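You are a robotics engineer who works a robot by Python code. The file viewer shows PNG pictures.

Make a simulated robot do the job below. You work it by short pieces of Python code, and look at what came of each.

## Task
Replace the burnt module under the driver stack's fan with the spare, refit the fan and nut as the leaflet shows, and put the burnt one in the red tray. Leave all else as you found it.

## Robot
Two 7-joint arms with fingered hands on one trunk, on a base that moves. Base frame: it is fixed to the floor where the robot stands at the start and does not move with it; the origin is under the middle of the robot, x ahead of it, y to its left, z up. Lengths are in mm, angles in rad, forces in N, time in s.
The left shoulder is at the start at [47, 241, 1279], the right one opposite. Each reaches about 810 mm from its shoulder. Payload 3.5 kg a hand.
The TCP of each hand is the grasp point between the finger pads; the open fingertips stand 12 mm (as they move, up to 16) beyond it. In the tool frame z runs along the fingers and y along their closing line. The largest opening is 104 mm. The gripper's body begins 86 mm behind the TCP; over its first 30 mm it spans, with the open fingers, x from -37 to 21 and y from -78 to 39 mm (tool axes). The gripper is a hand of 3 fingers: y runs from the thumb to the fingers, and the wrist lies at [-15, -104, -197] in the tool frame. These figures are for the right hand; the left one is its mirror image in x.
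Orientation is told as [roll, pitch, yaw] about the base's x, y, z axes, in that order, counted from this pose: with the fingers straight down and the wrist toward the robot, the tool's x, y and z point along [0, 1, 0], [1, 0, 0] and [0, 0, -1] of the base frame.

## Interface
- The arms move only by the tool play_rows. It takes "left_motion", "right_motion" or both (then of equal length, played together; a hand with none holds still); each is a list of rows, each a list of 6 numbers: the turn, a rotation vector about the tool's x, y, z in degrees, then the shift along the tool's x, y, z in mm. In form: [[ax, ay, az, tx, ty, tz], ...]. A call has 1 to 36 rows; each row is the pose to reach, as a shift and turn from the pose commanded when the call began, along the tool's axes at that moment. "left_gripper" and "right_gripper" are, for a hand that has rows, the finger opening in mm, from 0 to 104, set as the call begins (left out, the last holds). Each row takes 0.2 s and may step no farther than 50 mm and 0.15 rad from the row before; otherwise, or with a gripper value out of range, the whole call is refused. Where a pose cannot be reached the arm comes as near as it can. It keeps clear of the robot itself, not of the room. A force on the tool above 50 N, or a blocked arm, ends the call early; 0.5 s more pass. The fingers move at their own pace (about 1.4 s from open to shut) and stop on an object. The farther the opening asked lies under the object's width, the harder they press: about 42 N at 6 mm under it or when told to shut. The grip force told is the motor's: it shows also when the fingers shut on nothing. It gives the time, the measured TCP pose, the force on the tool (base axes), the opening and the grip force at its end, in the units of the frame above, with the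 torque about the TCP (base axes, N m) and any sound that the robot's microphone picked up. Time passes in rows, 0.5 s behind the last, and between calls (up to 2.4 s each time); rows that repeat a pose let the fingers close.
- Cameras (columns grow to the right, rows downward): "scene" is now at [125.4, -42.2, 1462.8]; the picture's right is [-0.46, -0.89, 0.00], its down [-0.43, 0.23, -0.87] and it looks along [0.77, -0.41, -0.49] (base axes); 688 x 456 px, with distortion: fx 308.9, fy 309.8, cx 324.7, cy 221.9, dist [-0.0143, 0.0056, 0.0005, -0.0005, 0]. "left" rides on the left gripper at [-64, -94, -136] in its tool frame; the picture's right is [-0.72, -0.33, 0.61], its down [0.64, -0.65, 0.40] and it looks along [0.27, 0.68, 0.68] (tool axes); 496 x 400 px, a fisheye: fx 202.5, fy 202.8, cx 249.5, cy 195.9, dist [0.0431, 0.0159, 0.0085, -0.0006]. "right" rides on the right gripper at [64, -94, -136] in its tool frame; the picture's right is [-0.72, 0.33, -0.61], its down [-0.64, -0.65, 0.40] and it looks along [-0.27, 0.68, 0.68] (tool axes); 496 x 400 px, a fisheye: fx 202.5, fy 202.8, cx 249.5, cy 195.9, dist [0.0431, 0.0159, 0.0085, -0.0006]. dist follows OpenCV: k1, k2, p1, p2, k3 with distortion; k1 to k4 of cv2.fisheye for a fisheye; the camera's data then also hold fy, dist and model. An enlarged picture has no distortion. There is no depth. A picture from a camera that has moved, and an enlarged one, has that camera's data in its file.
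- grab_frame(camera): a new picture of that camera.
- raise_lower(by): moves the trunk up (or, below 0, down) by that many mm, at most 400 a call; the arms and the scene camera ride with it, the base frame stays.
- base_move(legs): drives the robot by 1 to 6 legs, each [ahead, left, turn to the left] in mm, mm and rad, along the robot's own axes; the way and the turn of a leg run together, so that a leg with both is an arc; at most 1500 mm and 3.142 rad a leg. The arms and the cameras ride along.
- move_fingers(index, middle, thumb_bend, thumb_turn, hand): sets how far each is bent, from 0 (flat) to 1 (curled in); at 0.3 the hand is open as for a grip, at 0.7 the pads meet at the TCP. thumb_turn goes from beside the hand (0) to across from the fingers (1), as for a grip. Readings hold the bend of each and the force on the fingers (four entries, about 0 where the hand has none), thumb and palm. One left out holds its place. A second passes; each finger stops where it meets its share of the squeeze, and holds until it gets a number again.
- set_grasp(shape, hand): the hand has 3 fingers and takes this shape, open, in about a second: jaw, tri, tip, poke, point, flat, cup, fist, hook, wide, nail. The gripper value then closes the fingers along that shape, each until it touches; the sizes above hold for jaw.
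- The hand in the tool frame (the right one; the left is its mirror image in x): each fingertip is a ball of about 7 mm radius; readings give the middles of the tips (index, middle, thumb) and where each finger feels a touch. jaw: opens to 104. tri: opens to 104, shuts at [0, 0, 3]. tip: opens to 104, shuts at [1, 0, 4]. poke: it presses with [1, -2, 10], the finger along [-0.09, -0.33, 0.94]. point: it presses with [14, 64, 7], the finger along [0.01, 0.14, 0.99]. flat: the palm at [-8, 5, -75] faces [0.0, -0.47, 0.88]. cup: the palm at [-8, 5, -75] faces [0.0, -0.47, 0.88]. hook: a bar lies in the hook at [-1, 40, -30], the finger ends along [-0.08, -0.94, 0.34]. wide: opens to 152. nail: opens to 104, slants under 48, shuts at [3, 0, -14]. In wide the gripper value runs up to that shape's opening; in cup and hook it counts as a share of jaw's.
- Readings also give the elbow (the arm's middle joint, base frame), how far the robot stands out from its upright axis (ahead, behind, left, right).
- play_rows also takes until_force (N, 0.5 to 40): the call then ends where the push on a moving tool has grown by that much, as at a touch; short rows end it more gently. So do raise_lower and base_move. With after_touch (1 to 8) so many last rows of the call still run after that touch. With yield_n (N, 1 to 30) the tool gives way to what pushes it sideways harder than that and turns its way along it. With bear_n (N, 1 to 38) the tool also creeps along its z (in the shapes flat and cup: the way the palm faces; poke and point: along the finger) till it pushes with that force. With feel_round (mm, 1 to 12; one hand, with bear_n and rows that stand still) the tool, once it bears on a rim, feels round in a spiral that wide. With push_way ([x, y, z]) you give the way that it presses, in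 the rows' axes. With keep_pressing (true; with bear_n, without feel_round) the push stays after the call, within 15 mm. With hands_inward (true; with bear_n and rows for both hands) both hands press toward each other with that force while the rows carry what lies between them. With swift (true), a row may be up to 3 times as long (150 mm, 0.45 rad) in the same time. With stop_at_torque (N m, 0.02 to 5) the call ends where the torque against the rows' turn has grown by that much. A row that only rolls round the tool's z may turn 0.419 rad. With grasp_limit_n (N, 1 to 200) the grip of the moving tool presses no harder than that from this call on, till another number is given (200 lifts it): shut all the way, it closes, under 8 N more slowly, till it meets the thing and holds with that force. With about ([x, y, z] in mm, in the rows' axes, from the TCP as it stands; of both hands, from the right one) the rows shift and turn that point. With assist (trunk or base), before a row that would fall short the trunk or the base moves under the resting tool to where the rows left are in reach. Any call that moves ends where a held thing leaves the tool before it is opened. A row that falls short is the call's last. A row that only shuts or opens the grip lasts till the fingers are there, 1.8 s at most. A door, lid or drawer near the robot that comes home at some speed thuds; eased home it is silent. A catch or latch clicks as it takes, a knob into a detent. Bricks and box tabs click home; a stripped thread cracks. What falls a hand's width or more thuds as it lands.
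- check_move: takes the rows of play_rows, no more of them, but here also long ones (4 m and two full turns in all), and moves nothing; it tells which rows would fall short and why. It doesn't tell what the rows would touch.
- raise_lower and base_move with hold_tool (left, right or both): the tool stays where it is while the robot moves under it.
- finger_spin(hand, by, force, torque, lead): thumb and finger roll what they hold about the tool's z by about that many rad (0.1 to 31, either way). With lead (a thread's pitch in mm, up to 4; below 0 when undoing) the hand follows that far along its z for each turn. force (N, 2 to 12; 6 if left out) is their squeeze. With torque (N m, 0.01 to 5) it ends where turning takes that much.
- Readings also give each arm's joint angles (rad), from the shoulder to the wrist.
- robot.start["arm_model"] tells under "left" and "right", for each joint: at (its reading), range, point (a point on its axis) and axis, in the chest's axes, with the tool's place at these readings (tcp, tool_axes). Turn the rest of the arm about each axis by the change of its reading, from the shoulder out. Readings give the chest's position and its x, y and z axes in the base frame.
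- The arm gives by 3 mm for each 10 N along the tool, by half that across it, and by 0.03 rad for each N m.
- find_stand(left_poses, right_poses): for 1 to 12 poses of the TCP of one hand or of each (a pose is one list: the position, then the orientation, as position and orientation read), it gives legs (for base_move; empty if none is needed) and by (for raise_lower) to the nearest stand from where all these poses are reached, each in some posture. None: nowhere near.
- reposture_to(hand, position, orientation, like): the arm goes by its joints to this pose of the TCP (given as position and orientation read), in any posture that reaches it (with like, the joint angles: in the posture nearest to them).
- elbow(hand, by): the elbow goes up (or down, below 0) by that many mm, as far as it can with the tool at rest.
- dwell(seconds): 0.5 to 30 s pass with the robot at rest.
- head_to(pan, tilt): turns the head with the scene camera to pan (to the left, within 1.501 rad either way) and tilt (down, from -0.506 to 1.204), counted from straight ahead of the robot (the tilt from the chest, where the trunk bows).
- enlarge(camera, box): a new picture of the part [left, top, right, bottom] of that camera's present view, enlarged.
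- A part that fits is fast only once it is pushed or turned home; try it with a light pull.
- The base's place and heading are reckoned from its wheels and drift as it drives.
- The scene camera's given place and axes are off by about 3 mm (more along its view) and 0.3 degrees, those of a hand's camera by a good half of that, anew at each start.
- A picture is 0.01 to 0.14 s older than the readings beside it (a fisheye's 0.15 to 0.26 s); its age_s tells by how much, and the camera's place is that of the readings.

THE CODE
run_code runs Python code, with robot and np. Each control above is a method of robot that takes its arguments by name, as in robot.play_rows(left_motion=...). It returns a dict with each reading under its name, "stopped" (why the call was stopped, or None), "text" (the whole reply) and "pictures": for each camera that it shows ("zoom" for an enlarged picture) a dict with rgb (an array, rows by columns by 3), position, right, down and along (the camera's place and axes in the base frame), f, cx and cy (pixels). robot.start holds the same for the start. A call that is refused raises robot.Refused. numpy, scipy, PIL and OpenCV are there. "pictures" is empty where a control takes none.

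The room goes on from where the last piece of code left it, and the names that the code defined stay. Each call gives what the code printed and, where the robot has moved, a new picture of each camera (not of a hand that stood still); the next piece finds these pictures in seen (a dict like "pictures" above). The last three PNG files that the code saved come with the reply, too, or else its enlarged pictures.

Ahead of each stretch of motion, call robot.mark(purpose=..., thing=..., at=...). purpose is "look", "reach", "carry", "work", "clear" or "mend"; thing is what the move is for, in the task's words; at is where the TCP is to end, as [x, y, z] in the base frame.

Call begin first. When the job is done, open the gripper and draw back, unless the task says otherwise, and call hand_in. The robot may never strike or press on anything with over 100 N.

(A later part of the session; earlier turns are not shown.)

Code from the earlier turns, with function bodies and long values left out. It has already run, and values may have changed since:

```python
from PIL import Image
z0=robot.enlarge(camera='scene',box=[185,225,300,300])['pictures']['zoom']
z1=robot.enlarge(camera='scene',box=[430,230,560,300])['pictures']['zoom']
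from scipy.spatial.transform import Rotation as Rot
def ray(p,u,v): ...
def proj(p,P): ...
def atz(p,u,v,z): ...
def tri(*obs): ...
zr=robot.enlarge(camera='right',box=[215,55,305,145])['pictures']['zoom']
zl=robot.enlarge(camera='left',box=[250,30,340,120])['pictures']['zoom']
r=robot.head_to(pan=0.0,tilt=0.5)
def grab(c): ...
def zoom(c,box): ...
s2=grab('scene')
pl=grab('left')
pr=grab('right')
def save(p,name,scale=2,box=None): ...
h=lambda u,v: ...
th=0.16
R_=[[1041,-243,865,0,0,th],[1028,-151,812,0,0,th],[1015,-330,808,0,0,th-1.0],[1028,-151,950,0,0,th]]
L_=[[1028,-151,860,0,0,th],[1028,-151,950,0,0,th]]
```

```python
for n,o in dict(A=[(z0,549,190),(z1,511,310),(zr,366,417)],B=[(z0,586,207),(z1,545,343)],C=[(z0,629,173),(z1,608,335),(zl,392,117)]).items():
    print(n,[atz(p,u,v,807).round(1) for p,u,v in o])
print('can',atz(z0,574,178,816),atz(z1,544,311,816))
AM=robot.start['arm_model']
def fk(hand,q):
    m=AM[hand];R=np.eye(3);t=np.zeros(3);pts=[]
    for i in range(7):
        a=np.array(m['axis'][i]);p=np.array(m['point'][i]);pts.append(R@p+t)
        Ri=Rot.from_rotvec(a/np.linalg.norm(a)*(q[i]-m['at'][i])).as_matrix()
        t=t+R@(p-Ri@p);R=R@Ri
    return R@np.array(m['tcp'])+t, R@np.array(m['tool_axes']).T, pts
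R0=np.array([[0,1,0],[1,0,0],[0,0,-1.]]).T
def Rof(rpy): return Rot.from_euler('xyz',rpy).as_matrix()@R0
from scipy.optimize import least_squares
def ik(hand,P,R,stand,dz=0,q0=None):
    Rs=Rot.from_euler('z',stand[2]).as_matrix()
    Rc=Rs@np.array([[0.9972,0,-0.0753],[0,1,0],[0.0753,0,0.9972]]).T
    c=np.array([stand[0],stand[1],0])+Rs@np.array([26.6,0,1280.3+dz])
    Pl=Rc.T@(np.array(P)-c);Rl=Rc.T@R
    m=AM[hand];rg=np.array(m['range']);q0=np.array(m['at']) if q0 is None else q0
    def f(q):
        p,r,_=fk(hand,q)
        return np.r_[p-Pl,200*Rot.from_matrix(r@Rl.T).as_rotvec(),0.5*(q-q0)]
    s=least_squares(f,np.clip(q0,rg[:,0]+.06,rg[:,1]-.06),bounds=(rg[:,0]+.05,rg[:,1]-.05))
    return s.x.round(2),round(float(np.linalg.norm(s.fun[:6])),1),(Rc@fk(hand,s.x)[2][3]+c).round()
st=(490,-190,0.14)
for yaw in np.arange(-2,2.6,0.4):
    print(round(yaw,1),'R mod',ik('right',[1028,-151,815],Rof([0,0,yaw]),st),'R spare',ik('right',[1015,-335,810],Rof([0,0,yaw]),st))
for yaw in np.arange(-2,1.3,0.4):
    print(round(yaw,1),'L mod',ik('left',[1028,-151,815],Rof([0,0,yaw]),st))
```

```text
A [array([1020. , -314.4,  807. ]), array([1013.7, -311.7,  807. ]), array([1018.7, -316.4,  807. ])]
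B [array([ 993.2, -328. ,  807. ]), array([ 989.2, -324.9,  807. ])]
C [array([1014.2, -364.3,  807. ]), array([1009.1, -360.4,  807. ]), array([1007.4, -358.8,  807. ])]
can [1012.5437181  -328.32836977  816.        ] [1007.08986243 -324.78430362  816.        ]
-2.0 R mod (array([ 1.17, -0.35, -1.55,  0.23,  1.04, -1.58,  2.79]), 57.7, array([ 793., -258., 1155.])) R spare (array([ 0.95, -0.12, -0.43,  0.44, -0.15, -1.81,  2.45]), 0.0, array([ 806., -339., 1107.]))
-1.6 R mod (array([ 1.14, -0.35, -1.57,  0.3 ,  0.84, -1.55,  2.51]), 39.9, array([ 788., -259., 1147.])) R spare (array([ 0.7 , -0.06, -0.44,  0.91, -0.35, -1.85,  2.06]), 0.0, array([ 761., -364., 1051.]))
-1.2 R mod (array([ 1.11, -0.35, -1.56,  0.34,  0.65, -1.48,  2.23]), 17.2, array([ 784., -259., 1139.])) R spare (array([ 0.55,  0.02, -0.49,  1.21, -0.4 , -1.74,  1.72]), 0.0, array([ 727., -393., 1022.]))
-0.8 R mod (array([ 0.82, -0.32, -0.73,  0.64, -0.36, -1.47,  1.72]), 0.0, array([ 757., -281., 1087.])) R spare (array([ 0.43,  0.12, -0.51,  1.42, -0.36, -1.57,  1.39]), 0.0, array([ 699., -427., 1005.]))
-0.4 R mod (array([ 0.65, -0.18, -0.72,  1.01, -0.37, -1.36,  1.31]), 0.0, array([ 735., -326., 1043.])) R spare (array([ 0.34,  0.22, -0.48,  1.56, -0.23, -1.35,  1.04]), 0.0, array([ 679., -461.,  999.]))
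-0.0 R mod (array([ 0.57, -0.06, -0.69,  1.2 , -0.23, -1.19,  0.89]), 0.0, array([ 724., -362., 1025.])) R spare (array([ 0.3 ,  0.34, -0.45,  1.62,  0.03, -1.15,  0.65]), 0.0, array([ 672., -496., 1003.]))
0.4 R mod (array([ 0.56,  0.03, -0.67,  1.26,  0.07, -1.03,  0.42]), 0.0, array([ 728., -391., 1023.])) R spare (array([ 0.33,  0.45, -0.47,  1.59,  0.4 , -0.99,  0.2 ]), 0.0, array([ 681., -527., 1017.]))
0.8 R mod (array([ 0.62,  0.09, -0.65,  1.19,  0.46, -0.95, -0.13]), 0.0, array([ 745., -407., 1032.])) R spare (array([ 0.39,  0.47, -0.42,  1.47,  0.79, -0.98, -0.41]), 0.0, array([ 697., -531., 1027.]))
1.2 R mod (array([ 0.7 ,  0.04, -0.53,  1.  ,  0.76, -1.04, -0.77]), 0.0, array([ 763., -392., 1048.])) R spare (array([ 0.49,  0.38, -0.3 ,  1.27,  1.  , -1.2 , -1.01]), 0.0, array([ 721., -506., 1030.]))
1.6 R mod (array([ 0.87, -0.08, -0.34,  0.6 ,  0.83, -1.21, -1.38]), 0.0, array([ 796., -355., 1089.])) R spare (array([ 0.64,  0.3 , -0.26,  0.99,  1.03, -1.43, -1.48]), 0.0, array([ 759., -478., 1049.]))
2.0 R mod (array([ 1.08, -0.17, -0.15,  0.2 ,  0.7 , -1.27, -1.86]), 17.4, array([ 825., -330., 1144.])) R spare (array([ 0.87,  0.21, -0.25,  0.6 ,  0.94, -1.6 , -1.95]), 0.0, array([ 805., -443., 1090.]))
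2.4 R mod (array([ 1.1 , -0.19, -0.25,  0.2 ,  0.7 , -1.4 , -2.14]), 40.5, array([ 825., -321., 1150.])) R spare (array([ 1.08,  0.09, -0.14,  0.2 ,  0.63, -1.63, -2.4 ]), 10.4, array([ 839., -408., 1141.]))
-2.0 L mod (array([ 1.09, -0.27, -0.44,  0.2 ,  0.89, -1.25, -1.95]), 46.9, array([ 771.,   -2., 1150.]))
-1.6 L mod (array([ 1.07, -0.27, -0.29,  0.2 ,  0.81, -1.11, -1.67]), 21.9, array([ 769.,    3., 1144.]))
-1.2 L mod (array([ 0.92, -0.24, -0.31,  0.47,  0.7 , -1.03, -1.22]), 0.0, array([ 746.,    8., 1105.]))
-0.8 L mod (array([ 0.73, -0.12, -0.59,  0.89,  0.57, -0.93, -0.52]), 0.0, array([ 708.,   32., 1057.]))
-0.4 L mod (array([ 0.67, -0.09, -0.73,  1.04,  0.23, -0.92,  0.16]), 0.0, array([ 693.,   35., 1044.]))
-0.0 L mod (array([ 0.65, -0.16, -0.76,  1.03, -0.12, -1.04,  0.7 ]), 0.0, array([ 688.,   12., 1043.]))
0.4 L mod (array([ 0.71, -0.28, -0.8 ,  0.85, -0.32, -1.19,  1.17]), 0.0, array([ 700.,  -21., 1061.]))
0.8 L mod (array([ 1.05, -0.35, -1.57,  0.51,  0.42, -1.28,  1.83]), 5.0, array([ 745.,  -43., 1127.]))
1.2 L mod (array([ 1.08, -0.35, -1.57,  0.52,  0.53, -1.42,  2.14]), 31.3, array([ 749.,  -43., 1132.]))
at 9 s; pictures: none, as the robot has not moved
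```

```python
def margin(hand,q):
    rg=np.array(AM[hand]['range']);return round(float(np.min(np.minimum(q-rg[:,0],rg[:,1]-q))),2)
for st,dz in [((520,-130,0.0),0),((520,-130,0.0),-80),((520,-100,-0.1),-80),((520,-60,-0.2),-80),((530,-130,-0.1),-120),((530,-80,-0.15),0),((520,-160,0.0),-120)]:
    print(st,dz)
    for n,hd,P,y in [('mod','right',[1028,-151,822],-1.41),('modup','right',[1028,-151,900],-1.41),('spare','right',[1017,-342,816],0.52),('nut','right',[1041,-243,865],0.16),('fan','left',[1028,-151,860],0.16),('fanaway','left',[880,30,930],0.16)]:
        q,e,el=ik(hd,P,Rof([0,0,y]),st,dz);print('   ',n,q,e,el,margin(hd,q))
    Rs=Rot.from_euler('z',st[2]).as_matrix()
    print('   lefthand after drive',(Rs@[466,87,1021]+[st[0],st[1],dz]).round(),'right',(Rs@[450,-255,955]+[st[0],st[1],dz]).round(),'relbow',(Rs@[129,-402,1029]+[st[0],st[1],dz]).round())
```

```text
(520, -130, 0.0) 0
    mod [ 1.1  -0.35 -1.57  0.44  0.68 -1.6   2.35] 11.5 [ 800. -240. 1137.] 0.05
    modup [ 1.01 -0.35 -0.92  0.68  0.01 -1.93  2.15] 0.0 [ 798. -245. 1128.] 0.05
    spare [ 0.37  0.49 -0.46  1.55  0.65 -0.97 -0.15] 0.0 [ 670. -500. 1025.] 0.89
    nut [ 0.48  0.22 -0.58  1.62  0.14 -1.25  0.45] 0.0 [ 707. -421. 1015.] 0.62
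    fan [ 0.58 -0.14 -0.8   1.31 -0.26 -1.4   0.98] 0.0 [ 728.   47. 1031.] 0.26
    fanaway [ 0.12  0.36 -0.59  2.38 -0.14 -1.75  0.78] 0.0 [602. 203. 992.] 0.13
   lefthand after drive [ 986.  -43. 1021.] right [ 970. -385.  955.] relbow [ 649. -532. 1029.]
(520, -130, 0.0) -80
    mod [ 1.   -0.35 -0.91  0.69 -0.   -1.94  2.14] 0.0 [ 798. -245. 1048.] 0.05
    modup [ 1.45 -0.19 -1.64  0.92  1.05 -1.96  2.48] 0.0 [ 852. -286. 1140.] 0.05
    spare [ 0.42  0.53 -0.4   1.77  0.67 -1.21 -0.06] 0.0 [ 681. -513.  957.] 0.74
    nut [ 0.59  0.24 -0.56  1.78  0.21 -1.49  0.46] 0.0 [ 733. -426.  952.] 0.52
    fan [ 0.66 -0.16 -0.77  1.49 -0.22 -1.63  0.9 ] 0.0 [747.  44. 964.] 0.24
    fanaway [ 0.92  0.71 -1.14  2.46  0.49 -1.96  1.47] 10.2 [ 758.  287. 1044.] 0.05
   lefthand after drive [986. -43. 941.] right [ 970. -385.  875.] relbow [ 649. -532.  949.]
(520, -100, -0.1) -80
    mod [ 1.13 -0.35 -1.25  0.62  0.38 -1.85  2.21] 0.1 [ 797. -239. 1071.] 0.05
    modup [ 1.41 -0.24 -1.56  0.87  0.91 -1.96  2.37] 0.0 [ 829. -272. 1131.] 0.05
    spare [ 0.51  0.46 -0.42  1.64  0.72 -1.21 -0.2 ] 0.0 [ 669. -480.  960.] 0.8
    nut [ 0.63  0.2  -0.58  1.7   0.25 -1.44  0.38] 0.0 [ 716. -405.  958.] 0.57
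    fan [ 0.65 -0.14 -0.75  1.51 -0.25 -1.67  0.95] 0.0 [763.  57. 962.] 0.26
    fanaway [ 1.19  0.72 -1.43  2.46  0.64 -1.96  1.8 ] 17.9 [ 829.  289. 1094.] 0.05
   lefthand after drive [992. -60. 941.] right [ 942. -399.  875.] relbow [ 608. -513.  949.]
(520, -60, -0.2) -80
    mod [ 1.23 -0.35 -1.54  0.62  0.68 -1.75  2.22] 0.6 [ 789. -227. 1089.] 0.05
    modup [ 1.35 -0.27 -1.46  0.86  0.74 -1.96  2.24] 0.0 [ 806. -254. 1119.] 0.05
    spare [ 0.6   0.38 -0.42  1.48  0.77 -1.22 -0.36] 0.0 [ 660. -438.  966.] 0.78
    nut [ 0.69  0.17 -0.59  1.6   0.32 -1.39  0.27] 0.0 [ 698. -378.  967.] 0.57
    fan [ 0.67 -0.14 -0.73  1.49 -0.28 -1.71  1.02] 0.0 [780.  70. 965.] 0.26
    fanaway [ 0.08 -0.29 -0.43  2.46 -0.77 -1.96  0.21] 17.8 [620.  65. 913.] 0.05
   lefthand after drive [994. -67. 941.] right [ 910. -399.  875.] relbow [ 567. -480.  949.]
(530, -130, -0.1) -120
    mod [ 1.32 -0.35 -1.57  0.73  0.83 -1.89  2.37] 3.0 [ 823. -270. 1070.] 0.05
    modup [ 1.56 -0.32 -1.68  0.84  1.15 -1.96  2.42] 0.0 [ 839. -279. 1131.] 0.05
    spare [ 0.54  0.44 -0.45  1.78  0.68 -1.34 -0.07] 0.0 [ 688. -505.  922.] 0.67
    nut [ 0.69  0.14 -0.62  1.77  0.23 -1.59  0.43] 0.0 [ 742. -419.  927.] 0.42
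    fan [ 0.66 -0.08 -0.71  1.71 -0.22 -1.82  0.88] 0.0 [777.  44. 921.] 0.19
    fanaway [ 1.33  0.8  -1.35  2.46  0.92 -1.96  1.75] 39.4 [ 840.  278. 1094.] 0.05
   lefthand after drive [1002.  -90.  901.] right [ 952. -429.  835.] relbow [ 618. -543.  909.]
(530, -80, -0.15) 0
    mod [ 1.08 -0.35 -1.57  0.52  0.61 -1.59  2.29] 11.9 [ 788. -230. 1132.] 0.05
    modup [ 1.02 -0.35 -1.06  0.73  0.11 -1.9   2.11] 0.0 [ 787. -233. 1129.] 0.05
    spare [ 0.48  0.39 -0.46  1.39  0.74 -1.   -0.39] 0.0 [ 657. -448. 1028.] 0.79
    nut [ 0.54  0.19 -0.61  1.53  0.22 -1.19  0.32] 0.0 [ 687. -387. 1022.] 0.59
    fan [ 0.56 -0.12 -0.78  1.36 -0.32 -1.49  1.09] 0.0 [ 758.   71. 1025.] 0.28
    fanaway [ 0.06  0.34 -0.66  2.44 -0.3  -1.86  0.91] 0.0 [643. 233. 989.] 0.07
   lefthand after drive [1004.  -64. 1021.] right [ 937. -399.  955.] relbow [ 597. -497. 1029.]
(520, -160, 0.0) -120
    mod [ 1.33 -0.35 -1.56  0.64  0.86 -1.88  2.39] 2.0 [ 826. -270. 1074.] 0.05
    modup [ 1.57 -0.3  -1.7   0.79  1.2  -1.96  2.45] 0.0 [ 845. -283. 1133.] 0.05
    spare [ 0.49  0.49 -0.43  1.85  0.63 -1.35  0.03] 0.0 [ 701. -531.  920.] 0.66
    nut [ 0.68  0.16 -0.59  1.8   0.19 -1.62  0.49] 0.0 [ 756. -434.  925.] 0.39
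    fan [ 0.69 -0.1  -0.72  1.64 -0.17 -1.75  0.82] 0.0 [756.  31. 927.] 0.26
    fanaway [ 1.04  0.8  -1.04  2.46  0.74 -1.96  1.44] 22.8 [ 762.  280. 1041.] 0.05
   lefthand after drive [986. -73. 901.] right [ 970. -415.  835.] relbow [ 649. -562.  909.]
at 9 s; pictures: none, as the robot has not moved
```

```python
res=[]
for y in [-100,-50,0,50]:
  for hdg in [0.15,0.0,-0.15,-0.3]:
    for x in [520,560]:
      for dz in [0,-50]:
        st=(x,y,hdg)
        out=[]
        for n,hd,P,yw in [('mod','right',[1028,-151,822],-1.41),('modup','right',[1028,-151,880],-1.41),('spare','right',[1017,-342,816],0.52),('fan','left',[1028,-151,860],-0.3)]:
            q,e,el=ik(hd,P,Rof([0,0,yw]),st,dz);out.append((n,e,margin(hd,q),float(q[3]),float(q[5])))
        if out[0][1]<0.5 and out[1][1]<.5 and out[2][1]<.5: print(st,dz,out)
```

```text
(520, -100, 0.15) 0 [('mod', 0.0, 0.16, 0.88, -1.85), ('modup', 0.0, 0.05, 1.1, -1.96), ('spare', 0.0, 0.84, 1.67, -0.9), ('fan', 0.0, 0.14, 1.11, -1.1)]
(520, -100, 0.0) 0 [('mod', 0.1, 0.05, 0.4, -1.64), ('modup', 0.0, 0.05, 0.8, -1.91), ('spare', 0.0, 0.93, 1.53, -0.97), ('fan', 0.0, 0.3, 1.32, -1.2)]
(560, -100, -0.15) -50 [('mod', 0.0, 0.05, 0.77, -1.91), ('modup', 0.0, 0.05, 0.97, -1.96), ('spare', 0.0, 0.82, 1.69, -1.15), ('fan', 0.0, 0.47, 1.77, -1.5)]
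(520, -50, 0.15) 0 [('mod', 0.0, 0.12, 1.09, -1.89), ('modup', 0.0, 0.05, 1.28, -1.96), ('spare', 0.0, 0.9, 1.61, -0.89), ('fan', 0.0, 0.05, 0.88, -1.03)]
(560, -50, 0.15) 0 [('mod', 0.0, 0.05, 1.3, -1.96), ('modup', 0.0, 0.05, 1.47, -1.96), ('spare', 0.0, 0.75, 1.76, -0.83), ('fan', 0.0, 0.07, 1.13, -1.15)]
(520, -50, 0.0) 0 [('mod', 0.0, 0.16, 0.8, -1.77), ('modup', 0.0, 0.05, 1.04, -1.96), ('spare', 0.0, 0.97, 1.48, -0.97), ('fan', 0.0, 0.16, 1.13, -1.15)]
(560, -50, 0.0) 0 [('mod', 0.0, 0.12, 1.09, -1.89), ('modup', 0.0, 0.05, 1.28, -1.96), ('spare', 0.0, 0.87, 1.64, -0.93), ('fan', 0.0, 0.21, 1.32, -1.25)]
(560, -50, -0.15) 0 [('mod', 0.0, 0.05, 0.81, -1.77), ('modup', 0.0, 0.05, 1.05, -1.96), ('spare', 0.0, 0.89, 1.5, -1.0), ('fan', 0.0, 0.35, 1.5, -1.33)]
(520, 0, 0.15) 0 [('mod', 0.0, 0.12, 1.24, -1.89), ('modup', 0.0, 0.05, 1.42, -1.96), ('spare', 0.0, 0.99, 1.52, -0.94), ('fan', 21.4, 0.05, 0.84, -0.89)]
(520, 0, 0.15) -50 [('mod', 0.0, 0.05, 1.39, -1.96), ('modup', 0.0, 0.05, 1.52, -1.96), ('spare', 0.0, 0.84, 1.67, -1.08), ('fan', 13.3, 0.05, 0.92, -1.01)]
(560, 0, 0.15) 0 [('mod', 0.0, 0.05, 1.44, -1.96), ('modup', 0.0, 0.05, 1.6, -1.96), ('spare', 0.0, 0.84, 1.67, -0.91), ('fan', 7.1, 0.05, 0.94, -1.02)]
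(520, 0, 0.0) 0 [('mod', 0.0, 0.22, 1.0, -1.79), ('modup', 0.0, 0.05, 1.2, -1.96), ('spare', 0.0, 0.99, 1.39, -1.0), ('fan', 0.0, 0.05, 0.87, -1.07)]
(520, 0, 0.0) -50 [('mod', 0.0, 0.06, 1.18, -1.95), ('modup', 0.0, 0.05, 1.32, -1.96), ('spare', 0.0, 0.89, 1.54, -1.12), ('fan', 0.0, 0.05, 1.04, -1.23)]
(560, 0, 0.0) 0 [('mod', 0.0, 0.12, 1.24, -1.89), ('modup', 0.0, 0.05, 1.42, -1.96), ('spare', 0.0, 0.95, 1.56, -0.96), ('fan', 0.0, 0.07, 1.1, -1.18)]
(520, 0, -0.15) 0 [('mod', 0.0, 0.1, 0.65, -1.65), ('modup', 0.0, 0.14, 0.93, -1.85), ('spare', 0.0, 0.82, 1.21, -1.03), ('fan', 0.0, 0.18, 1.13, -1.19)]
(520, 0, -0.15) -50 [('mod', 0.0, 0.13, 0.9, -1.83), ('modup', 0.0, 0.05, 1.08, -1.96), ('spare', 0.0, 0.86, 1.37, -1.15), ('fan', 0.0, 0.19, 1.26, -1.35)]
(560, 0, -0.15) 0 [('mod', 0.0, 0.17, 1.01, -1.8), ('modup', 0.0, 0.05, 1.21, -1.96), ('spare', 0.0, 0.91, 1.41, -1.03), ('fan', 0.0, 0.22, 1.3, -1.28)]
(560, 0, -0.3) 0 [('mod', 0.0, 0.05, 0.7, -1.68), ('modup', 0.0, 0.05, 0.96, -1.87), ('spare', 0.0, 0.74, 1.23, -1.06), ('fan', 0.0, 0.35, 1.48, -1.37)]
(520, 50, 0.15) 0 [('mod', 0.0, 0.14, 1.34, -1.87), ('modup', 0.0, 0.05, 1.51, -1.96), ('spare', 0.0, 0.99, 1.4, -1.02), ('fan', 53.7, 0.05, 0.89, -0.84)]
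(520, 50, 0.15) -50 [('mod', 0.0, 0.05, 1.49, -1.96), ('modup', 0.0, 0.05, 1.62, -1.96), ('spare', 0.0, 0.87, 1.54, -1.14), ('fan', 45.8, 0.05, 0.97, -0.94)]
(560, 50, 0.15) 0 [('mod', 0.0, 0.08, 1.53, -1.93), ('modup', 0.0, 0.05, 1.69, -1.96), ('spare', 0.0, 0.96, 1.55, -1.02), ('fan', 40.1, 0.05, 0.98, -0.95)]
(560, 50, 0.15) -50 [('mod', 0.0, 0.05, 1.67, -1.96), ('modup', 0.0, 0.05, 1.8, -1.96), ('spare', 0.0, 0.82, 1.69, -1.16), ('fan', 33.9, 0.05, 1.07, -1.06)]
(520, 50, 0.0) 0 [('mod', 0.0, 0.22, 1.13, -1.79), ('modup', 0.0, 0.05, 1.31, -1.96), ('spare', 0.0, 0.96, 1.26, -1.05), ('fan', 20.6, 0.05, 0.77, -0.92)]
(520, 50, 0.0) -50 [('mod', 0.0, 0.07, 1.29, -1.94), ('modup', 0.0, 0.05, 1.42, -1.96), ('spare', 0.0, 0.86, 1.42, -1.15), ('fan', 11.8, 0.05, 0.85, -1.04)]
(560, 50, 0.0) 0 [('mod', 0.0, 0.14, 1.35, -1.87), ('modup', 0.0, 0.05, 1.52, -1.96), ('spare', 0.0, 0.98, 1.44, -1.03), ('fan', 8.7, 0.05, 0.88, -1.05)]
(560, 50, 0.0) -50 [('mod', 0.0, 0.05, 1.5, -1.96), ('modup', 0.0, 0.05, 1.62, -1.96), ('spare', 0.0, 0.87, 1.59, -1.14), ('fan', 1.5, 0.05, 0.98, -1.17)]
(520, 50, -0.15) 0 [('mod', 0.0, 0.22, 0.84, -1.67), ('modup', 0.0, 0.15, 1.07, -1.86), ('spare', 0.0, 0.84, 1.07, -1.07), ('fan', 0.0, 0.05, 0.82, -1.09)]
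(520, 50, -0.15) -50 [('mod', 0.0, 0.17, 1.05, -1.84), ('modup', 0.0, 0.05, 1.2, -1.96), ('spare', 0.0, 0.83, 1.25, -1.18), ('fan', 0.0, 0.05, 1.0, -1.26)]
(560, 50, -0.15) 0 [('mod', 0.0, 0.22, 1.14, -1.79), ('modup', 0.0, 0.05, 1.32, -1.96), ('spare', 0.0, 0.92, 1.29, -1.07), ('fan', 0.0, 0.06, 1.04, -1.21)]
(560, 50, -0.15) -50 [('mod', 0.0, 0.07, 1.3, -1.94), ('modup', 0.0, 0.05, 1.44, -1.96), ('spare', 0.0, 0.83, 1.45, -1.18), ('fan', 0.0, 0.07, 1.19, -1.36)]
(520, 50, -0.3) -50 [('mod', 0.0, 0.07, 0.72, -1.69), ('modup', 0.0, 0.09, 0.93, -1.87), ('spare', 0.0, 0.71, 1.02, -1.17), ('fan', 0.0, 0.21, 1.24, -1.38)]
(560, 50, -0.3) 0 [('mod', 0.0, 0.13, 0.88, -1.68), ('modup', 0.0, 0.15, 1.1, -1.86), ('spare', 0.0, 0.75, 1.09, -1.09), ('fan', 0.0, 0.22, 1.26, -1.31)]
(560, 50, -0.3) -50 [('mod', 0.0, 0.15, 1.07, -1.84), ('modup', 0.0, 0.05, 1.23, -1.96), ('spare', 0.0, 0.8, 1.26, -1.2), ('fan', 0.0, 0.22, 1.38, -1.47)]
at 9 s; pictures: none, as the robot has not moved
```

```python
za=zoom('scene',[400,250,445,280]); zb=zoom('left',[308,35,342,65]); zc=zoom('right',[278,120,308,150])
```

```text
at 9 s; pictures: 032_zoom.png, 033_zoom.png, 034_zoom.png
```

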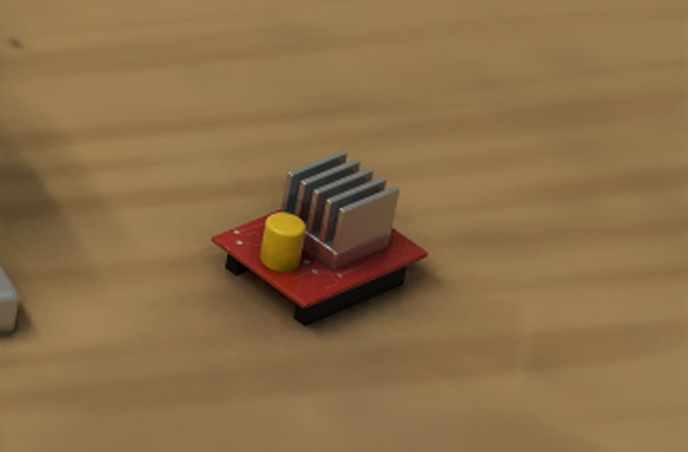

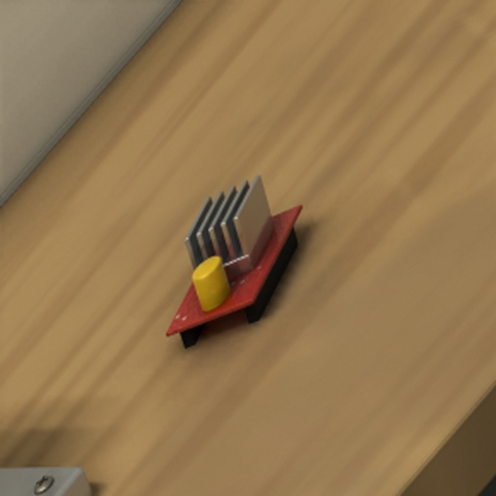

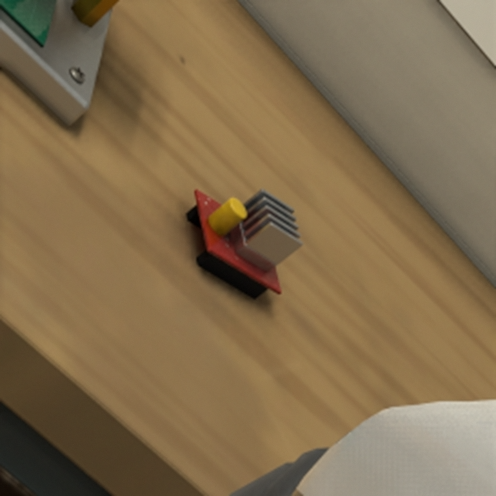

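```python
pts=dict(
A=[(za,212,239),(zb,167,332),(zc,197,190)],
B=[(za,304,303),(zb,247,304),(zc,208,250)],
C=[(za,427,252),(zb,302,206),(zc,281,291)],
can=[(za,285,224),(zb,208,266),(zc,237,209)],
h_near_can=[(za,341,209),(zb,237,218),(zc,276,224)],
h_near_far=[(za,398,188),(zb,261,177),(zc,302,243)],
h_far_can=[(za,289,172),(zb,186,238)],
h_far_far=[(za,345,153),(zb,209,199),(zc,263,191)],
rail_b=[(za,305,324),(zb,256,321),(zc,198,264)],
rail_c=[(za,403,283),(zb,297,246),(zc,257,298)],
)
Q={}
for k,v in pts.items():
    Q[k],e=tri(*v);print(k,Q[k],e)
ex=Q['B']-Q['C'];ex[2]=0;print(np.linalg.norm(ex),np.arctan2(ex[1],ex[0]));ex/=np.linalg.norm(ex);ey=np.array([-ex[1],ex[0],0])
c=(Q['A']+Q['C'])/2
for k in Q: d=Q[k]-c;print(k,round(d@ex,1),round(d@ey,1),round(d[2],1))
```

```text
A [1020.7 -315.   804.5] [1.3, 0.9, 2.2]
B [1000.3 -330.9  801.4] [0.9, 1.0, 1.8]
C [1014.4 -363.7  804.9] [0.8, 1.5, 2.1]
can [1011.6 -328.3  815.2] [1.2, 0.7, 1.6]
h_near_can [1009.2 -340.3  821.7] [1.8, 1.7, 3.2]
h_near_far [1016.1 -354.7  821.9] [0.7, 1.7, 2.1]
h_far_can [1022.7 -330.3  821.4] [0.2, 0.2]
h_far_far [1015.8 -336.1  828.8] [4.9, 0.9, 5.4]
rail_b [1001.6 -332.8  794.2] [0.9, 1.2, 2.1]
rail_c [1015.9 -360.1  795.2] [1.1, 1.6, 2.7]
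35.70224082603222 1.9767914594509355
A 21.1 -12.5 -0.2
B 14.6 12.5 -3.3
C -21.1 12.5 0.2
can 12.5 1.1 10.5
h_near_can 2.4 8.0 17.0
h_near_far -13.5 7.4 17.2
h_far_can 6.3 -8.3 16.7
h_far_far 3.7 0.3 24.1
rail_b 12.3 12.1 -10.5
rail_c -18.4 9.7 -9.5
at 9 s; pictures: none, as the robot has not moved
```

```python
from scipy.spatial.transform import Slerp
last=robot.start
def rowsfor(P0,Rm0,poses):
    out=[]
    for P,R in poses:
        out.append(list(np.degrees(Rot.from_matrix(Rm0.T@R).as_rotvec()))+list(Rm0.T@(np.array(P,float)-P0)))
    return [[float(x) for x in r] for r in out]
def hyp(st,hand,seq):
    Rs=Rot.from_euler('z',-st[2]).as_matrix()
    poses=[(Rs@(np.array(P,float)-[st[0],st[1]-3.7,0]),Rof([0,0,y-st[2]])) for P,y in seq]
    rows=rowsfor(np.array(last[hand+'_position']),Rof(last[hand+'_orientation']),poses)
    return robot.check_move(**{hand+'_motion':rows})['text']
seqR=[([1041,-243,920],0.16),([1041,-243,865],0.16),([1041,-243,920],0.16),([1028,-151,890],-1.41),([1028,-151,822],-1.41),([1028,-151,890],-1.41),([1017,-342,880],0.52),([1017,-342,814],0.52),([1017,-342,890],0.52),([1028,-151,890],-1.41),([1028,-151,822],-1.41)]
seqL=[([1028,-151,920],0.16),([1028,-151,858],0.16),([1028,-151,920],0.16),([900,20,950],0.16)]
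for st in [(520,-100,0.15),(540,-100,0.05),(540,-60,0.0),(520,-30,0.0),(540,0,-0.1),(560,-60,-0.1)]:
    print(st);print('  R',hyp(st,'right',seqR));print('  L',hyp(st,'left',seqL))
```

```text
(520, -100, 0.15)
  R every row is in reach
right fingertips at the last pose, as now bent (base frame): [[502.0, -180.0, 819.0], [485.0, -182.0, 818.0], [495.0, -64.0, 820.0]]
  L every row is in reach
left fingertips at the last pose, as now bent (base frame): [[451.0, 60.0, 946.0], [452.0, 77.0, 945.0], [334.0, 65.0, 947.0]]
(540, -100, 0.05)
  R every row is in reach
right fingertips at the last pose, as now bent (base frame): [[498.0, -128.0, 819.0], [481.0, -131.0, 818.0], [479.0, -13.0, 820.0]]
  L every row is in reach
left fingertips at the last pose, as now bent (base frame): [[423.0, 106.0, 946.0], [422.0, 123.0, 945.0], [306.0, 99.0, 947.0]]
(540, -60, 0.0)
  R every row is in reach
right fingertips at the last pose, as now bent (base frame): [[503.0, -143.0, 819.0], [487.0, -147.0, 818.0], [479.0, -29.0, 820.0]]
  L every row is in reach
left fingertips at the last pose, as now bent (base frame): [[417.0, 87.0, 946.0], [415.0, 104.0, 945.0], [301.0, 74.0, 947.0]]
(520, -30, 0.0)
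  R every row is in reach
right fingertips at the last pose, as now bent (base frame): [[523.0, -173.0, 819.0], [507.0, -177.0, 818.0], [499.0, -59.0, 820.0]]
  L every row is in reach
left fingertips at the last pose, as now bent (base frame): [[437.0, 57.0, 946.0], [435.0, 74.0, 945.0], [321.0, 44.0, 947.0]]
(540, 0, -0.1)
  R every row is in reach
right fingertips at the last pose, as now bent (base frame): [[521.0, -152.0, 819.0], [505.0, -157.0, 818.0], [485.0, -41.0, 820.0]]
  L every row is in reach
left fingertips at the last pose, as now bent (base frame): [[412.0, 68.0, 946.0], [409.0, 85.0, 945.0], [298.0, 44.0, 947.0]]
(560, -60, -0.1)
  R right hand would fall short: row 4, 5, 6, 7, 10, 11 (row 4: the arm would meet the robot's body; short by 15.0 mm and 0.244 rad; the last pose is in reach with the trunk moved by -200.0 mm; with assist the robot looks for a place from which the rows are in reach)
right fingertips at the last pose, as now bent (base frame): [[495.0, -94.0, 819.0], [479.0, -100.0, 818.0], [459.0, 17.0, 820.0]]
  L every row is in reach
left fingertips at the last pose, as now bent (base frame): [[386.0, 126.0, 946.0], [383.0, 143.0, 945.0], [272.0, 102.0, 947.0]]
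at 9 s; pictures: scene
```

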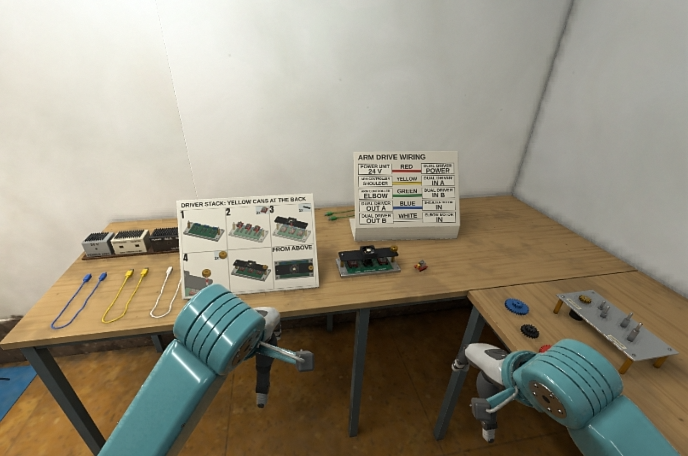

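```python
CMD={h:(np.array(robot.start[h+'_position'],float),Rof(robot.start[h+'_orientation'])) for h in ('left','right')}
CMD['left']=(CMD['left'][0],Rof([0,0,0]))
def brief(r,hands=('left','right')):
    print('t',r['clock'],'stopped:',r['stopped'])
    for h in hands:
        print(' ',h,r[h+'_position'],r[h+'_orientation'],'F',r[h+'_force'],'M',r[h+'_moment'],'w',r[h+'_grip_width'],'g',r[h+'_grasp_force'],'q',r[h+'_joint angles'])
    known=('left_','right_','clock','trunk travel','robot x','stands out','chest ','head pan')
    for l in r['text'].split('\n'):
        if not l.startswith(known): print('  >',l)
def path(P0,Rm0,way,step=35,astep=0.12,n=None,ease=True):
    # way: list of (P,R); rows evenly spread along a corner-rounded polyline
    Ps=[np.array(P0,float)]+[np.array(w[0],float) for w in way];Rs=[Rm0]+[w[1] for w in way]
    c=[0]
    for i in range(1,len(Ps)):
        c.append(c[-1]+max(np.linalg.norm(Ps[i]-Ps[i-1])/step,Rot.from_matrix(Rs[i-1].T@Rs[i]).magnitude()/astep,1e-3))
    c=np.array(c)
    if n is None: n=int(np.ceil(c[-1]*(1.12 if ease else 1)))+(1 if ease else 0)
    s=np.arange(1,n+1)/n
    if ease: s=0.65*s+0.35*(3*s**2-2*s**3)
    s=np.clip(s*c[-1],0,c[-1])
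    sl=Slerp(c,Rot.from_matrix(np.array(Rs)));Ps=np.array(Ps)
    return [(np.array([np.interp(t,c,Ps[:,k]) for k in range(3)]),sl(t).as_matrix()) for t in s]
def go(left=None,right=None,step=35,astep=0.12,n=None,hold=0,ease=True,check=False,quiet=False,**kw):
    global last
    ways={h:w for h,w in (('left',left),('right',right)) if w is not None}
    if n is None: n=max(len(path(*CMD[h],w,step,astep,None,ease)) for h,w in ways.items())
    args={}
    for h,w in ways.items():
        ps=path(*CMD[h],w,step,astep,n,ease);ps+= [ps[-1]]*hold
        args[h+'_motion']=rowsfor(*CMD[h],ps)
    if check: print(n,'rows',robot.check_move(**args)['text']);return
    r=robot.play_rows(**args,**kw);last=r
    for h,w in ways.items():
        if r['stopped'] or 'bear_n' in kw or 'yield_n' in kw: sync(h,r)
        else: CMD[h]=(np.array(w[-1][0],float),w[-1][1])
    if not quiet: brief(r,tuple(ways))
    return r
def sync(h,r): CMD[h]=(np.array(r[h+'_position'],float),Rof(r[h+'_orientation']))
Y=lambda y:Rof([0,0,y])
robot.mark(purpose='reach',thing='driver stack',at=[850,45,935])
go(left=[([325,92,935],Y(0.11))])
r=robot.base_move(legs=[[525,-77,0.05]]);last=r;sync('left',r);sync('right',r);brief(r);print(r['robot x, y, heading'],r['chest position'])
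r=robot.head_to(pan=-0.3,tilt=0.85)
```

```text
t 10.4 stopped: None
  left [324.6, 90.2, 934.1] [-0.005, -0.002, 0.109] F [0.6, 0.6, -0.6] M [-0.04, 0.0, -0.03] w 103.8 g 0.0 q [0.178, 0.274, -0.871, 2.382, -0.304, -1.864, 0.89]
  > left joints allow a turn about the tool's z of: [5.061, -0.349]
t 13.8 stopped: None
  left [865.1, 43.0, 934.5] [-0.002, -0.001, 0.161] F [0.2, -0.5, -0.5] M [0.01, 0.04, 0.03] w 103.8 g 0.1 q [0.178, 0.272, -0.871, 2.381, -0.302, -1.868, 0.888]
  right [1007.0, -292.9, 954.5] [-0.001, 0.0, 0.05] F [0.1, -0.3, 0.1] M [0.0, 0.01, 0.0] w 103.8 g 0.1 q [0.286, 0.569, -0.29, 2.154, 0.356, -1.539, 0.52]
[546.3, -63.4, 0.052] [572.2, -63.5, 1282.3]
at 15 s; pictures: scene, right, left
```

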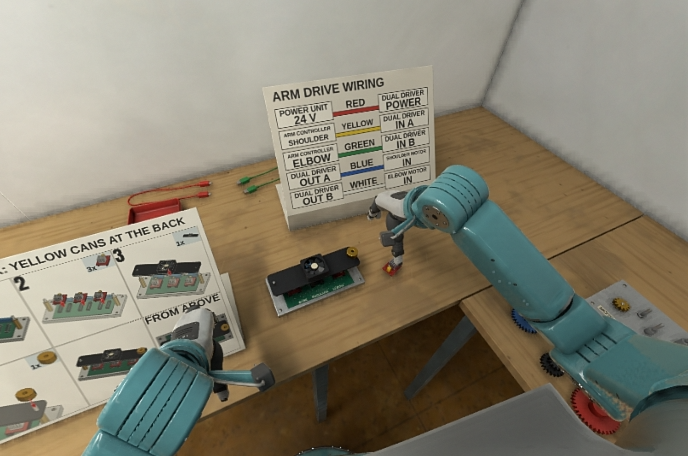

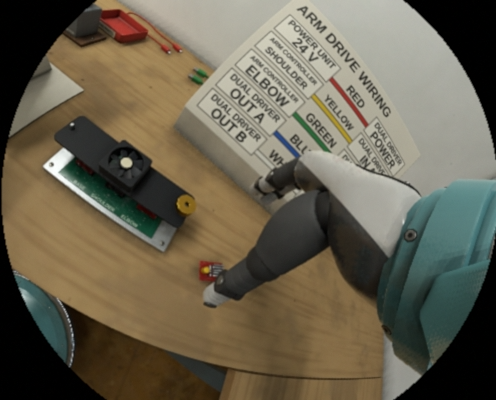

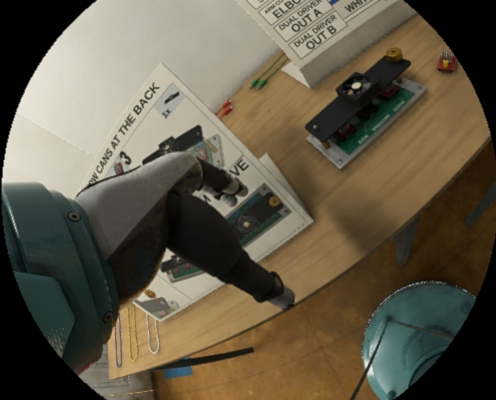

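```python
S1=grab('scene');R1=grab('right');L1=grab('left')
za=zoom('scene',[258,240,372,320]); zb=zoom('right',[40,100,205,265]); zc=zoom('left',[300,40,432,172])
```

```text
at 15 s; pictures: 055_zoom.png, 056_zoom.png, 057_zoom.png
```

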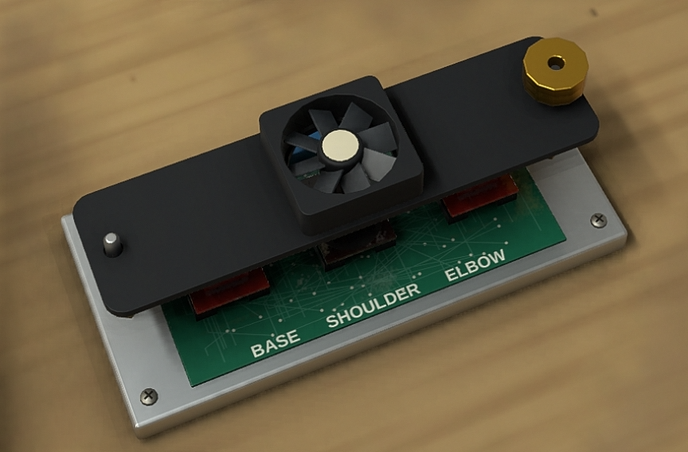

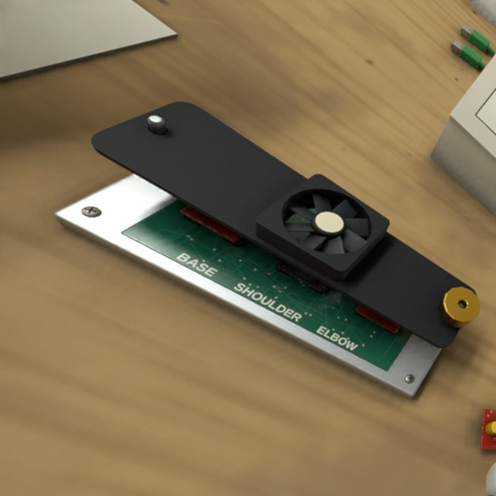

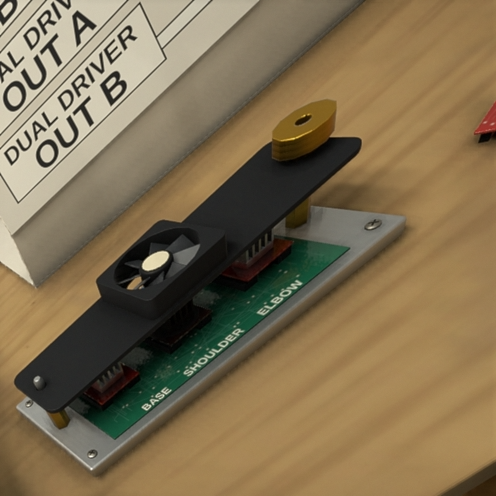

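```python
OBS=[]  # (name, camera, picture, u, v, hand pose)
def pose(h): return (np.array(last[h+'_position'],float),Rof(last[h+'_orientation']))
def add(cam,p,**pts):
    for k,(u,v) in pts.items(): OBS.append((k,cam,{a:b for a,b in p.items() if a!='rgb'},u,v))
add('scene',za,nut=(556,63),hub=(340.5,145.5),pinL=(111,239),sFL=(149,396),sFR=(598.5,219.5),gFL=(191,386),gFR=(567,238))
add('right',zb,nut=(462,304),hub=(329,222),pinL=(155,120),sFL=(91,211),sFR=(409.5,378),gFL=(122,231),gFR=(386,371))
add('left',zc,nut=(303.5,119.5),hub=(155,262),pinL=(38.5,380),sFL=(92.5,453),sFR=(372.5,224),gFL=(115,439),gFR=(351,247))
def triname(n,cams=None): return tri(*[(p,u,v) for k,c,p,u,v in OBS if k==n and (cams is None or c in cams)])
for n in ['nut','hub','pinL','sFL','sFR','gFL','gFR']: print(n,triname(n),triname(n,('left','right')))
d=triname('sFL')[0]-triname('sFR')[0];print(np.arctan2(d[1],d[0])-np.pi/2,np.linalg.norm(d))
d=triname('pinL')[0]-triname('nut')[0];print(np.arctan2(d[1],d[0])-np.pi/2,np.linalg.norm(d[:2]))
zd=zoom('right',[166,184,206,224]); ze=zoom('right',[60,0,190,80]); zf=zoom('scene',[110,170,230,250])
```

```text
nut (array([1048.2, -243.4,  869.4]), [0.3, 0.5, 0.8]) (array([1048.4, -243.5,  869.4]), [0.6, 0.6])
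hub (array([1033.7, -151.5,  865.5]), [0.5, 0.4, 0.8]) (array([1033.9, -151.3,  865.4]), [0.6, 0.6])
pinL (array([1018.2,  -59.8,  858.9]), [0.6, 0.5, 0.5]) (array([1018.1,  -59.5,  858.6]), [0.4, 0.4])
sFL (array([978. , -62.5, 808.3]), [0.4, 0.6, 0.6]) (array([978. , -62.2, 808. ]), [0.6, 0.6])
sFR (array([1009.5, -253.8,  808.3]), [0.2, 0.5, 0.6]) (array([1009.6, -253.8,  808.3]), [0.5, 0.5])
gFL (array([978.5, -78.8, 807.8]), [0.3, 0.1, 0.3]) (array([978.6, -78.6, 807.7]), [0.1, 0.1])
gFR (array([1003.4, -238.1,  809.3]), [0.3, 0.6, 0.4]) (array([1003.3, -238. ,  809.3]), [0.5, 0.5])
0.1631983703817843 193.87609445210103
0.1619673519860354 186.03483544755807
at 15 s; pictures: 058_zoom.png, 059_zoom.png, 060_zoom.png
```

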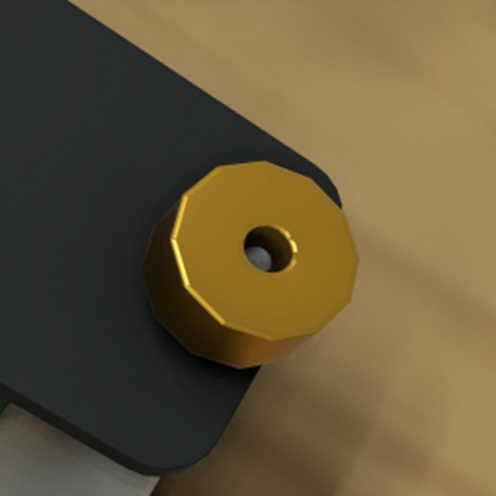

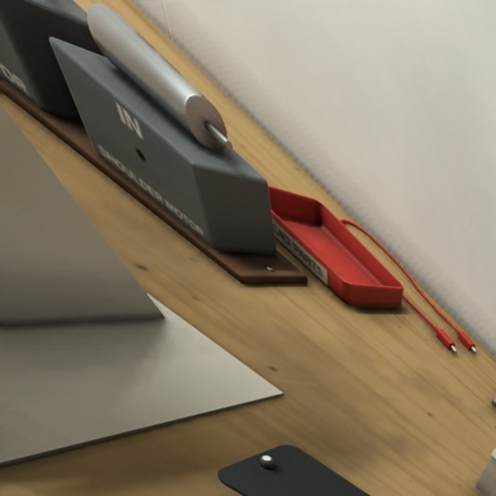

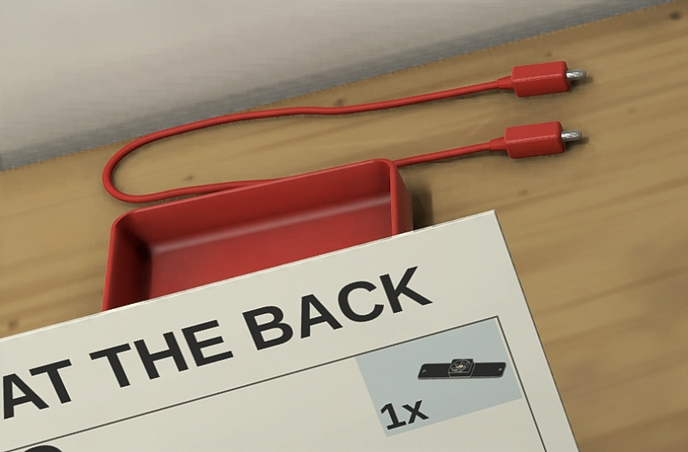

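```python
print('tray BR',tri((zf,392,160),(ze,402,286)),'BL',tri((zf,114,214),(ze,322,199)))
print('tray FR',atz(ze,345,287,825),'bottom',atz(ze,350,306,800))
print('leaf TR',tri((zf,495,211),(L1,161.5,63.5)),'BR',tri((S1,245,348),(L1,313.5,221.5)),'foot',tri((S1,228,273),(L1,266,154),(ze,283,395)))
add('right',zd,nut=(270,248))
print(triname('nut'))
for uv in [(263,161),(359,260),(272,339),(174,237)]: print(atz(zd,*uv,869.4)-triname('nut')[0])
print('hole',atz(zd,244,245,869.4)-atz(zd,296,252,869.4))
print('plate hole L',tri((za,113,249),(zb,159,129),(zc,42,385)))
print('fan top corners',[atz(za,*uv,865.5).round(1) for uv in [(258,115),(377,73),(425,173),(301,218)]])
zg=zoom('left',[378,38,414,74]);zh=zoom('left',[334,68,380,114]);zi=zoom('right',[100,135,160,195])
```

```text
tray BR (array([1369.2,  163.7,  828.5]), [0.8, 0.8]) BL (array([1367.7,  292.2,  827.5]), [1.4, 1.4])
tray FR [1270.3085965  150.8577324  825.       ] bottom [1282.52967654  156.27278855  800.        ]
leaf TR (array([1066.2,   39.4, 1063.8]), [1.8, 1.8]) BR (array([922.4,  21.7, 791.6]), [0.8, 0.8]) foot (array([1110.6,   47.2,  795.4]), [1.6, 2.6, 1.1])
(array([1048.5, -243.7,  869.1]), [0.4, 0.5, 0.9, 0.4])
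[9.50916069 8.0892013  0.3       ]
[  7.58708461 -10.5691937    0.3       ]
[-10.47588482  -8.50308826   0.3       ]
[-8.30267376  9.64227942  0.3       ]
hole [-4.41136482  5.7366121   0.        ]
plate hole L (array([1018.4,  -60.1,  852.3]), [0.2, 0.4, 0.6])
fan top corners [array([1055.3, -124. ,  865.5]), array([1063.4, -173.9,  865.5]), array([1013.5, -180.4,  865.5]), array([1005.9, -130.5,  865.5])]
at 15 s; pictures: 061_zoom.png, 062_zoom.png, 063_zoom.png
```

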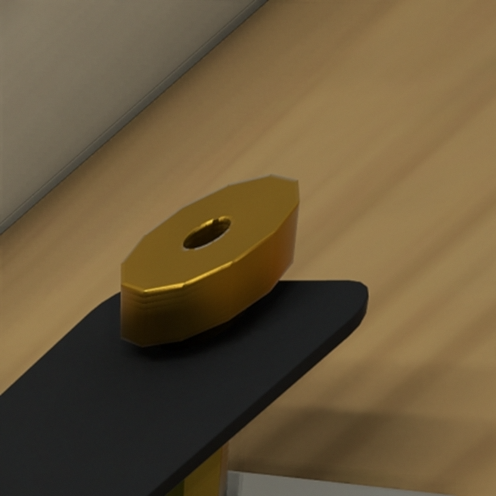

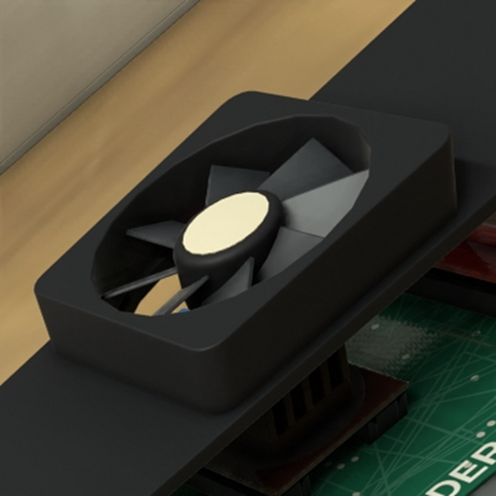

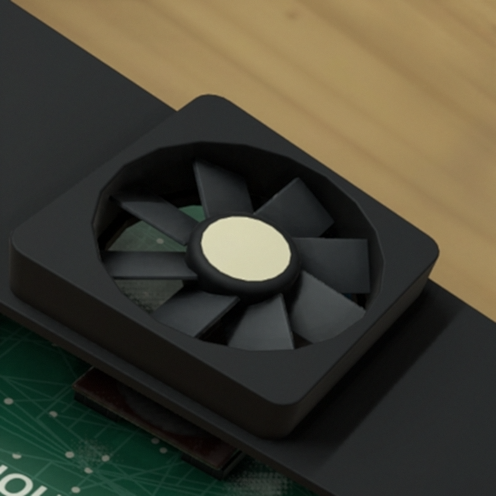

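```python
def vert(p,top_uv,ztop,bot_uv):
    T=atz(p,*top_uv,ztop);zs=np.arange(ztop-40,ztop+1,0.05)
    e=[np.linalg.norm(proj(p,[T[0],T[1],z])-bot_uv) for z in zs];i=int(np.argmin(e));return T.round(1),round(zs[i],1),round(e[i],1)
add('left',zg,nut=(207,233));print(triname('nut'))
o=atz(zg,207,233,869.2);print(o)
print(vert(zg,(145,293),869.2,(143,346)),vert(zg,(299,195),869.2,(295,248)),vert(zd,(174,237),869.2,(143,268)),vert(zd,(223,324),869.2,(187,354)))
print('fan',vert(zh,(212,350),865.5,(218,413)),vert(zi,(283,405),865.5,(272,440)))
print('plate corner FR',tri((zg,366,292),(zd,185,468),(za,599,133)))
print('stud top',[ (z,atz(zd,257,259,z).round(1)) for z in (858,861,863,865)])
```

```text
(array([1048.6, -243.6,  869.2]), [0.5, 0.7, 0.7, 0.6, 0.8])
[1049.54390345 -243.5111435   869.2       ]
(array([1046.7, -230.2,  869.2]), np.float64(858.5), np.float64(0.9)) (array([1040.8, -252.8,  869.2]), np.float64(859.6), np.float64(1.5)) (array([1040.3, -234.1,  869.2]), np.float64(858.0), np.float64(0.9)) (array([1035.2, -246.2,  869.2]), np.float64(857.0), np.float64(2.0))
fan (array([1008.4, -132.8,  865.5]), np.float64(850.4), np.float64(9.0)) (array([1013.8, -179. ,  865.5]), np.float64(850.3), np.float64(2.5))
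plate corner FR (array([1025.2, -255.3,  851. ]), [1.4, 0.8, 1.6])
stud top [(858, array([1052.7, -244.3,  858. ])), (861, array([1050.9, -244.2,  861. ])), (863, array([1049.6, -244.1,  863. ])), (865, array([1048.4, -244. ,  865. ]))]
at 15 s; pictures: none, as the robot has not moved
```

```python
zoom('scene',[0,340,100,445]);zoom('scene',[65,325,165,400]);zoom('scene',[120,245,230,345])
```

```text
at 15 s; pictures: 064_zoom.png, 065_zoom.png, 066_zoom.png
```

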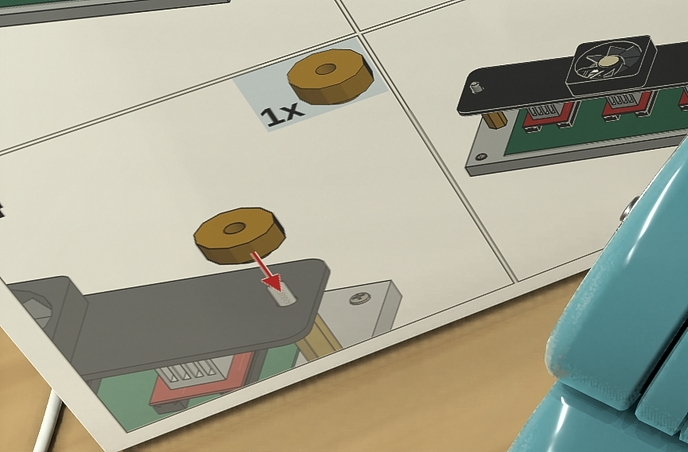

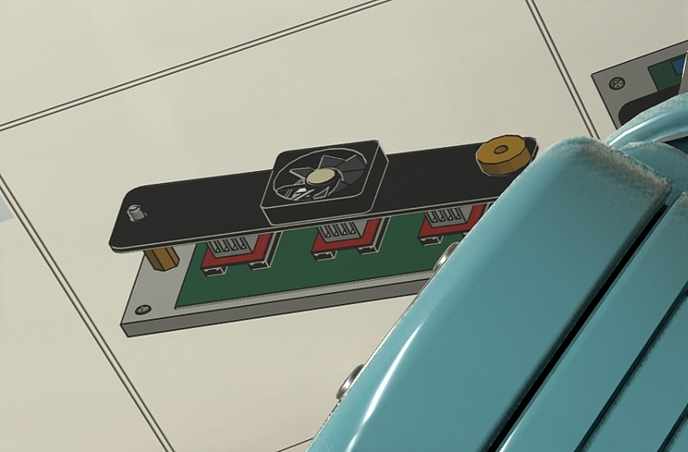

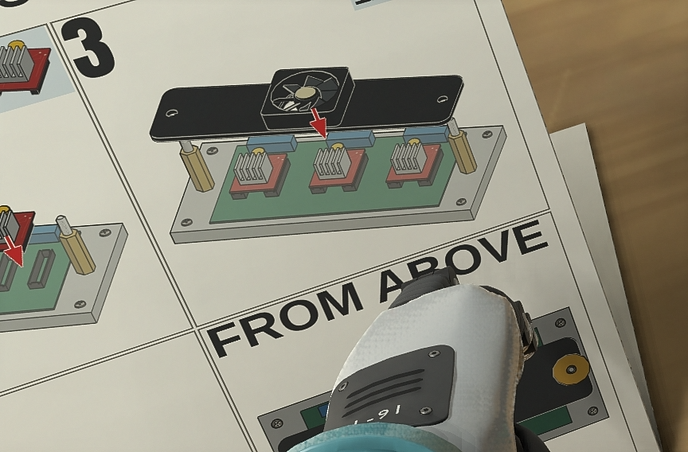

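```python
TH=0.163
NUT=np.array([1048.6,-243.6,869.2])
robot.mark(purpose='reach',thing='nut',at=[1048.6,-244.6,868])
r=robot.set_grasp(shape='tip',hand='right');print(r['right_fingertips'],r['right_bend'])
r=go(right=[([1048.6,-244.6,897],Y(TH))],right_gripper=44,hold=2,step=25)
print(r['right_fingertips'],r['right_bend'],r['chest position'])
R2=grab('right');u,v=proj(R2,NUT);print(u,v)
za=zoom('right',[u-55,v-55,u+55,v+55]);print(proj(za,NUT))
L2=grab('left');u,v=proj(L2,NUT);zb=zoom('left',[u-35,v-40,u+35,v+30])
```

```text
[[0.1, 57.9, 2.0], [-8.3, -2.6, -45.9], [-0.2, -59.3, 2.1]] [0.31, 0.92, 0.3, 0.97]
t 17.7 stopped: None
  right [1047.6, -243.2, 896.3] [0.001, 0.001, 0.165] F [0.0, -0.2, 0.2] M [0.0, 0.01, -0.01] w 41.6 g 0.2 q [0.37, 0.449, -0.438, 1.876, 0.291, -1.33, 0.424]
  > right joints allow a turn about the tool's z of: [1.745, -3.142]
[[-0.2, 29.0, 3.5], [-8.9, -4.0, -47.3], [0.2, -30.2, 3.1]] [0.53, 0.93, 0.55, 1.0] [572.1, -63.6, 1282.3]
224.58645600524216 240.91654558106023
[264.22238615 230.5331175 ]
at 18 s; pictures: scene, right, 070_zoom.png, 072_zoom.png
```

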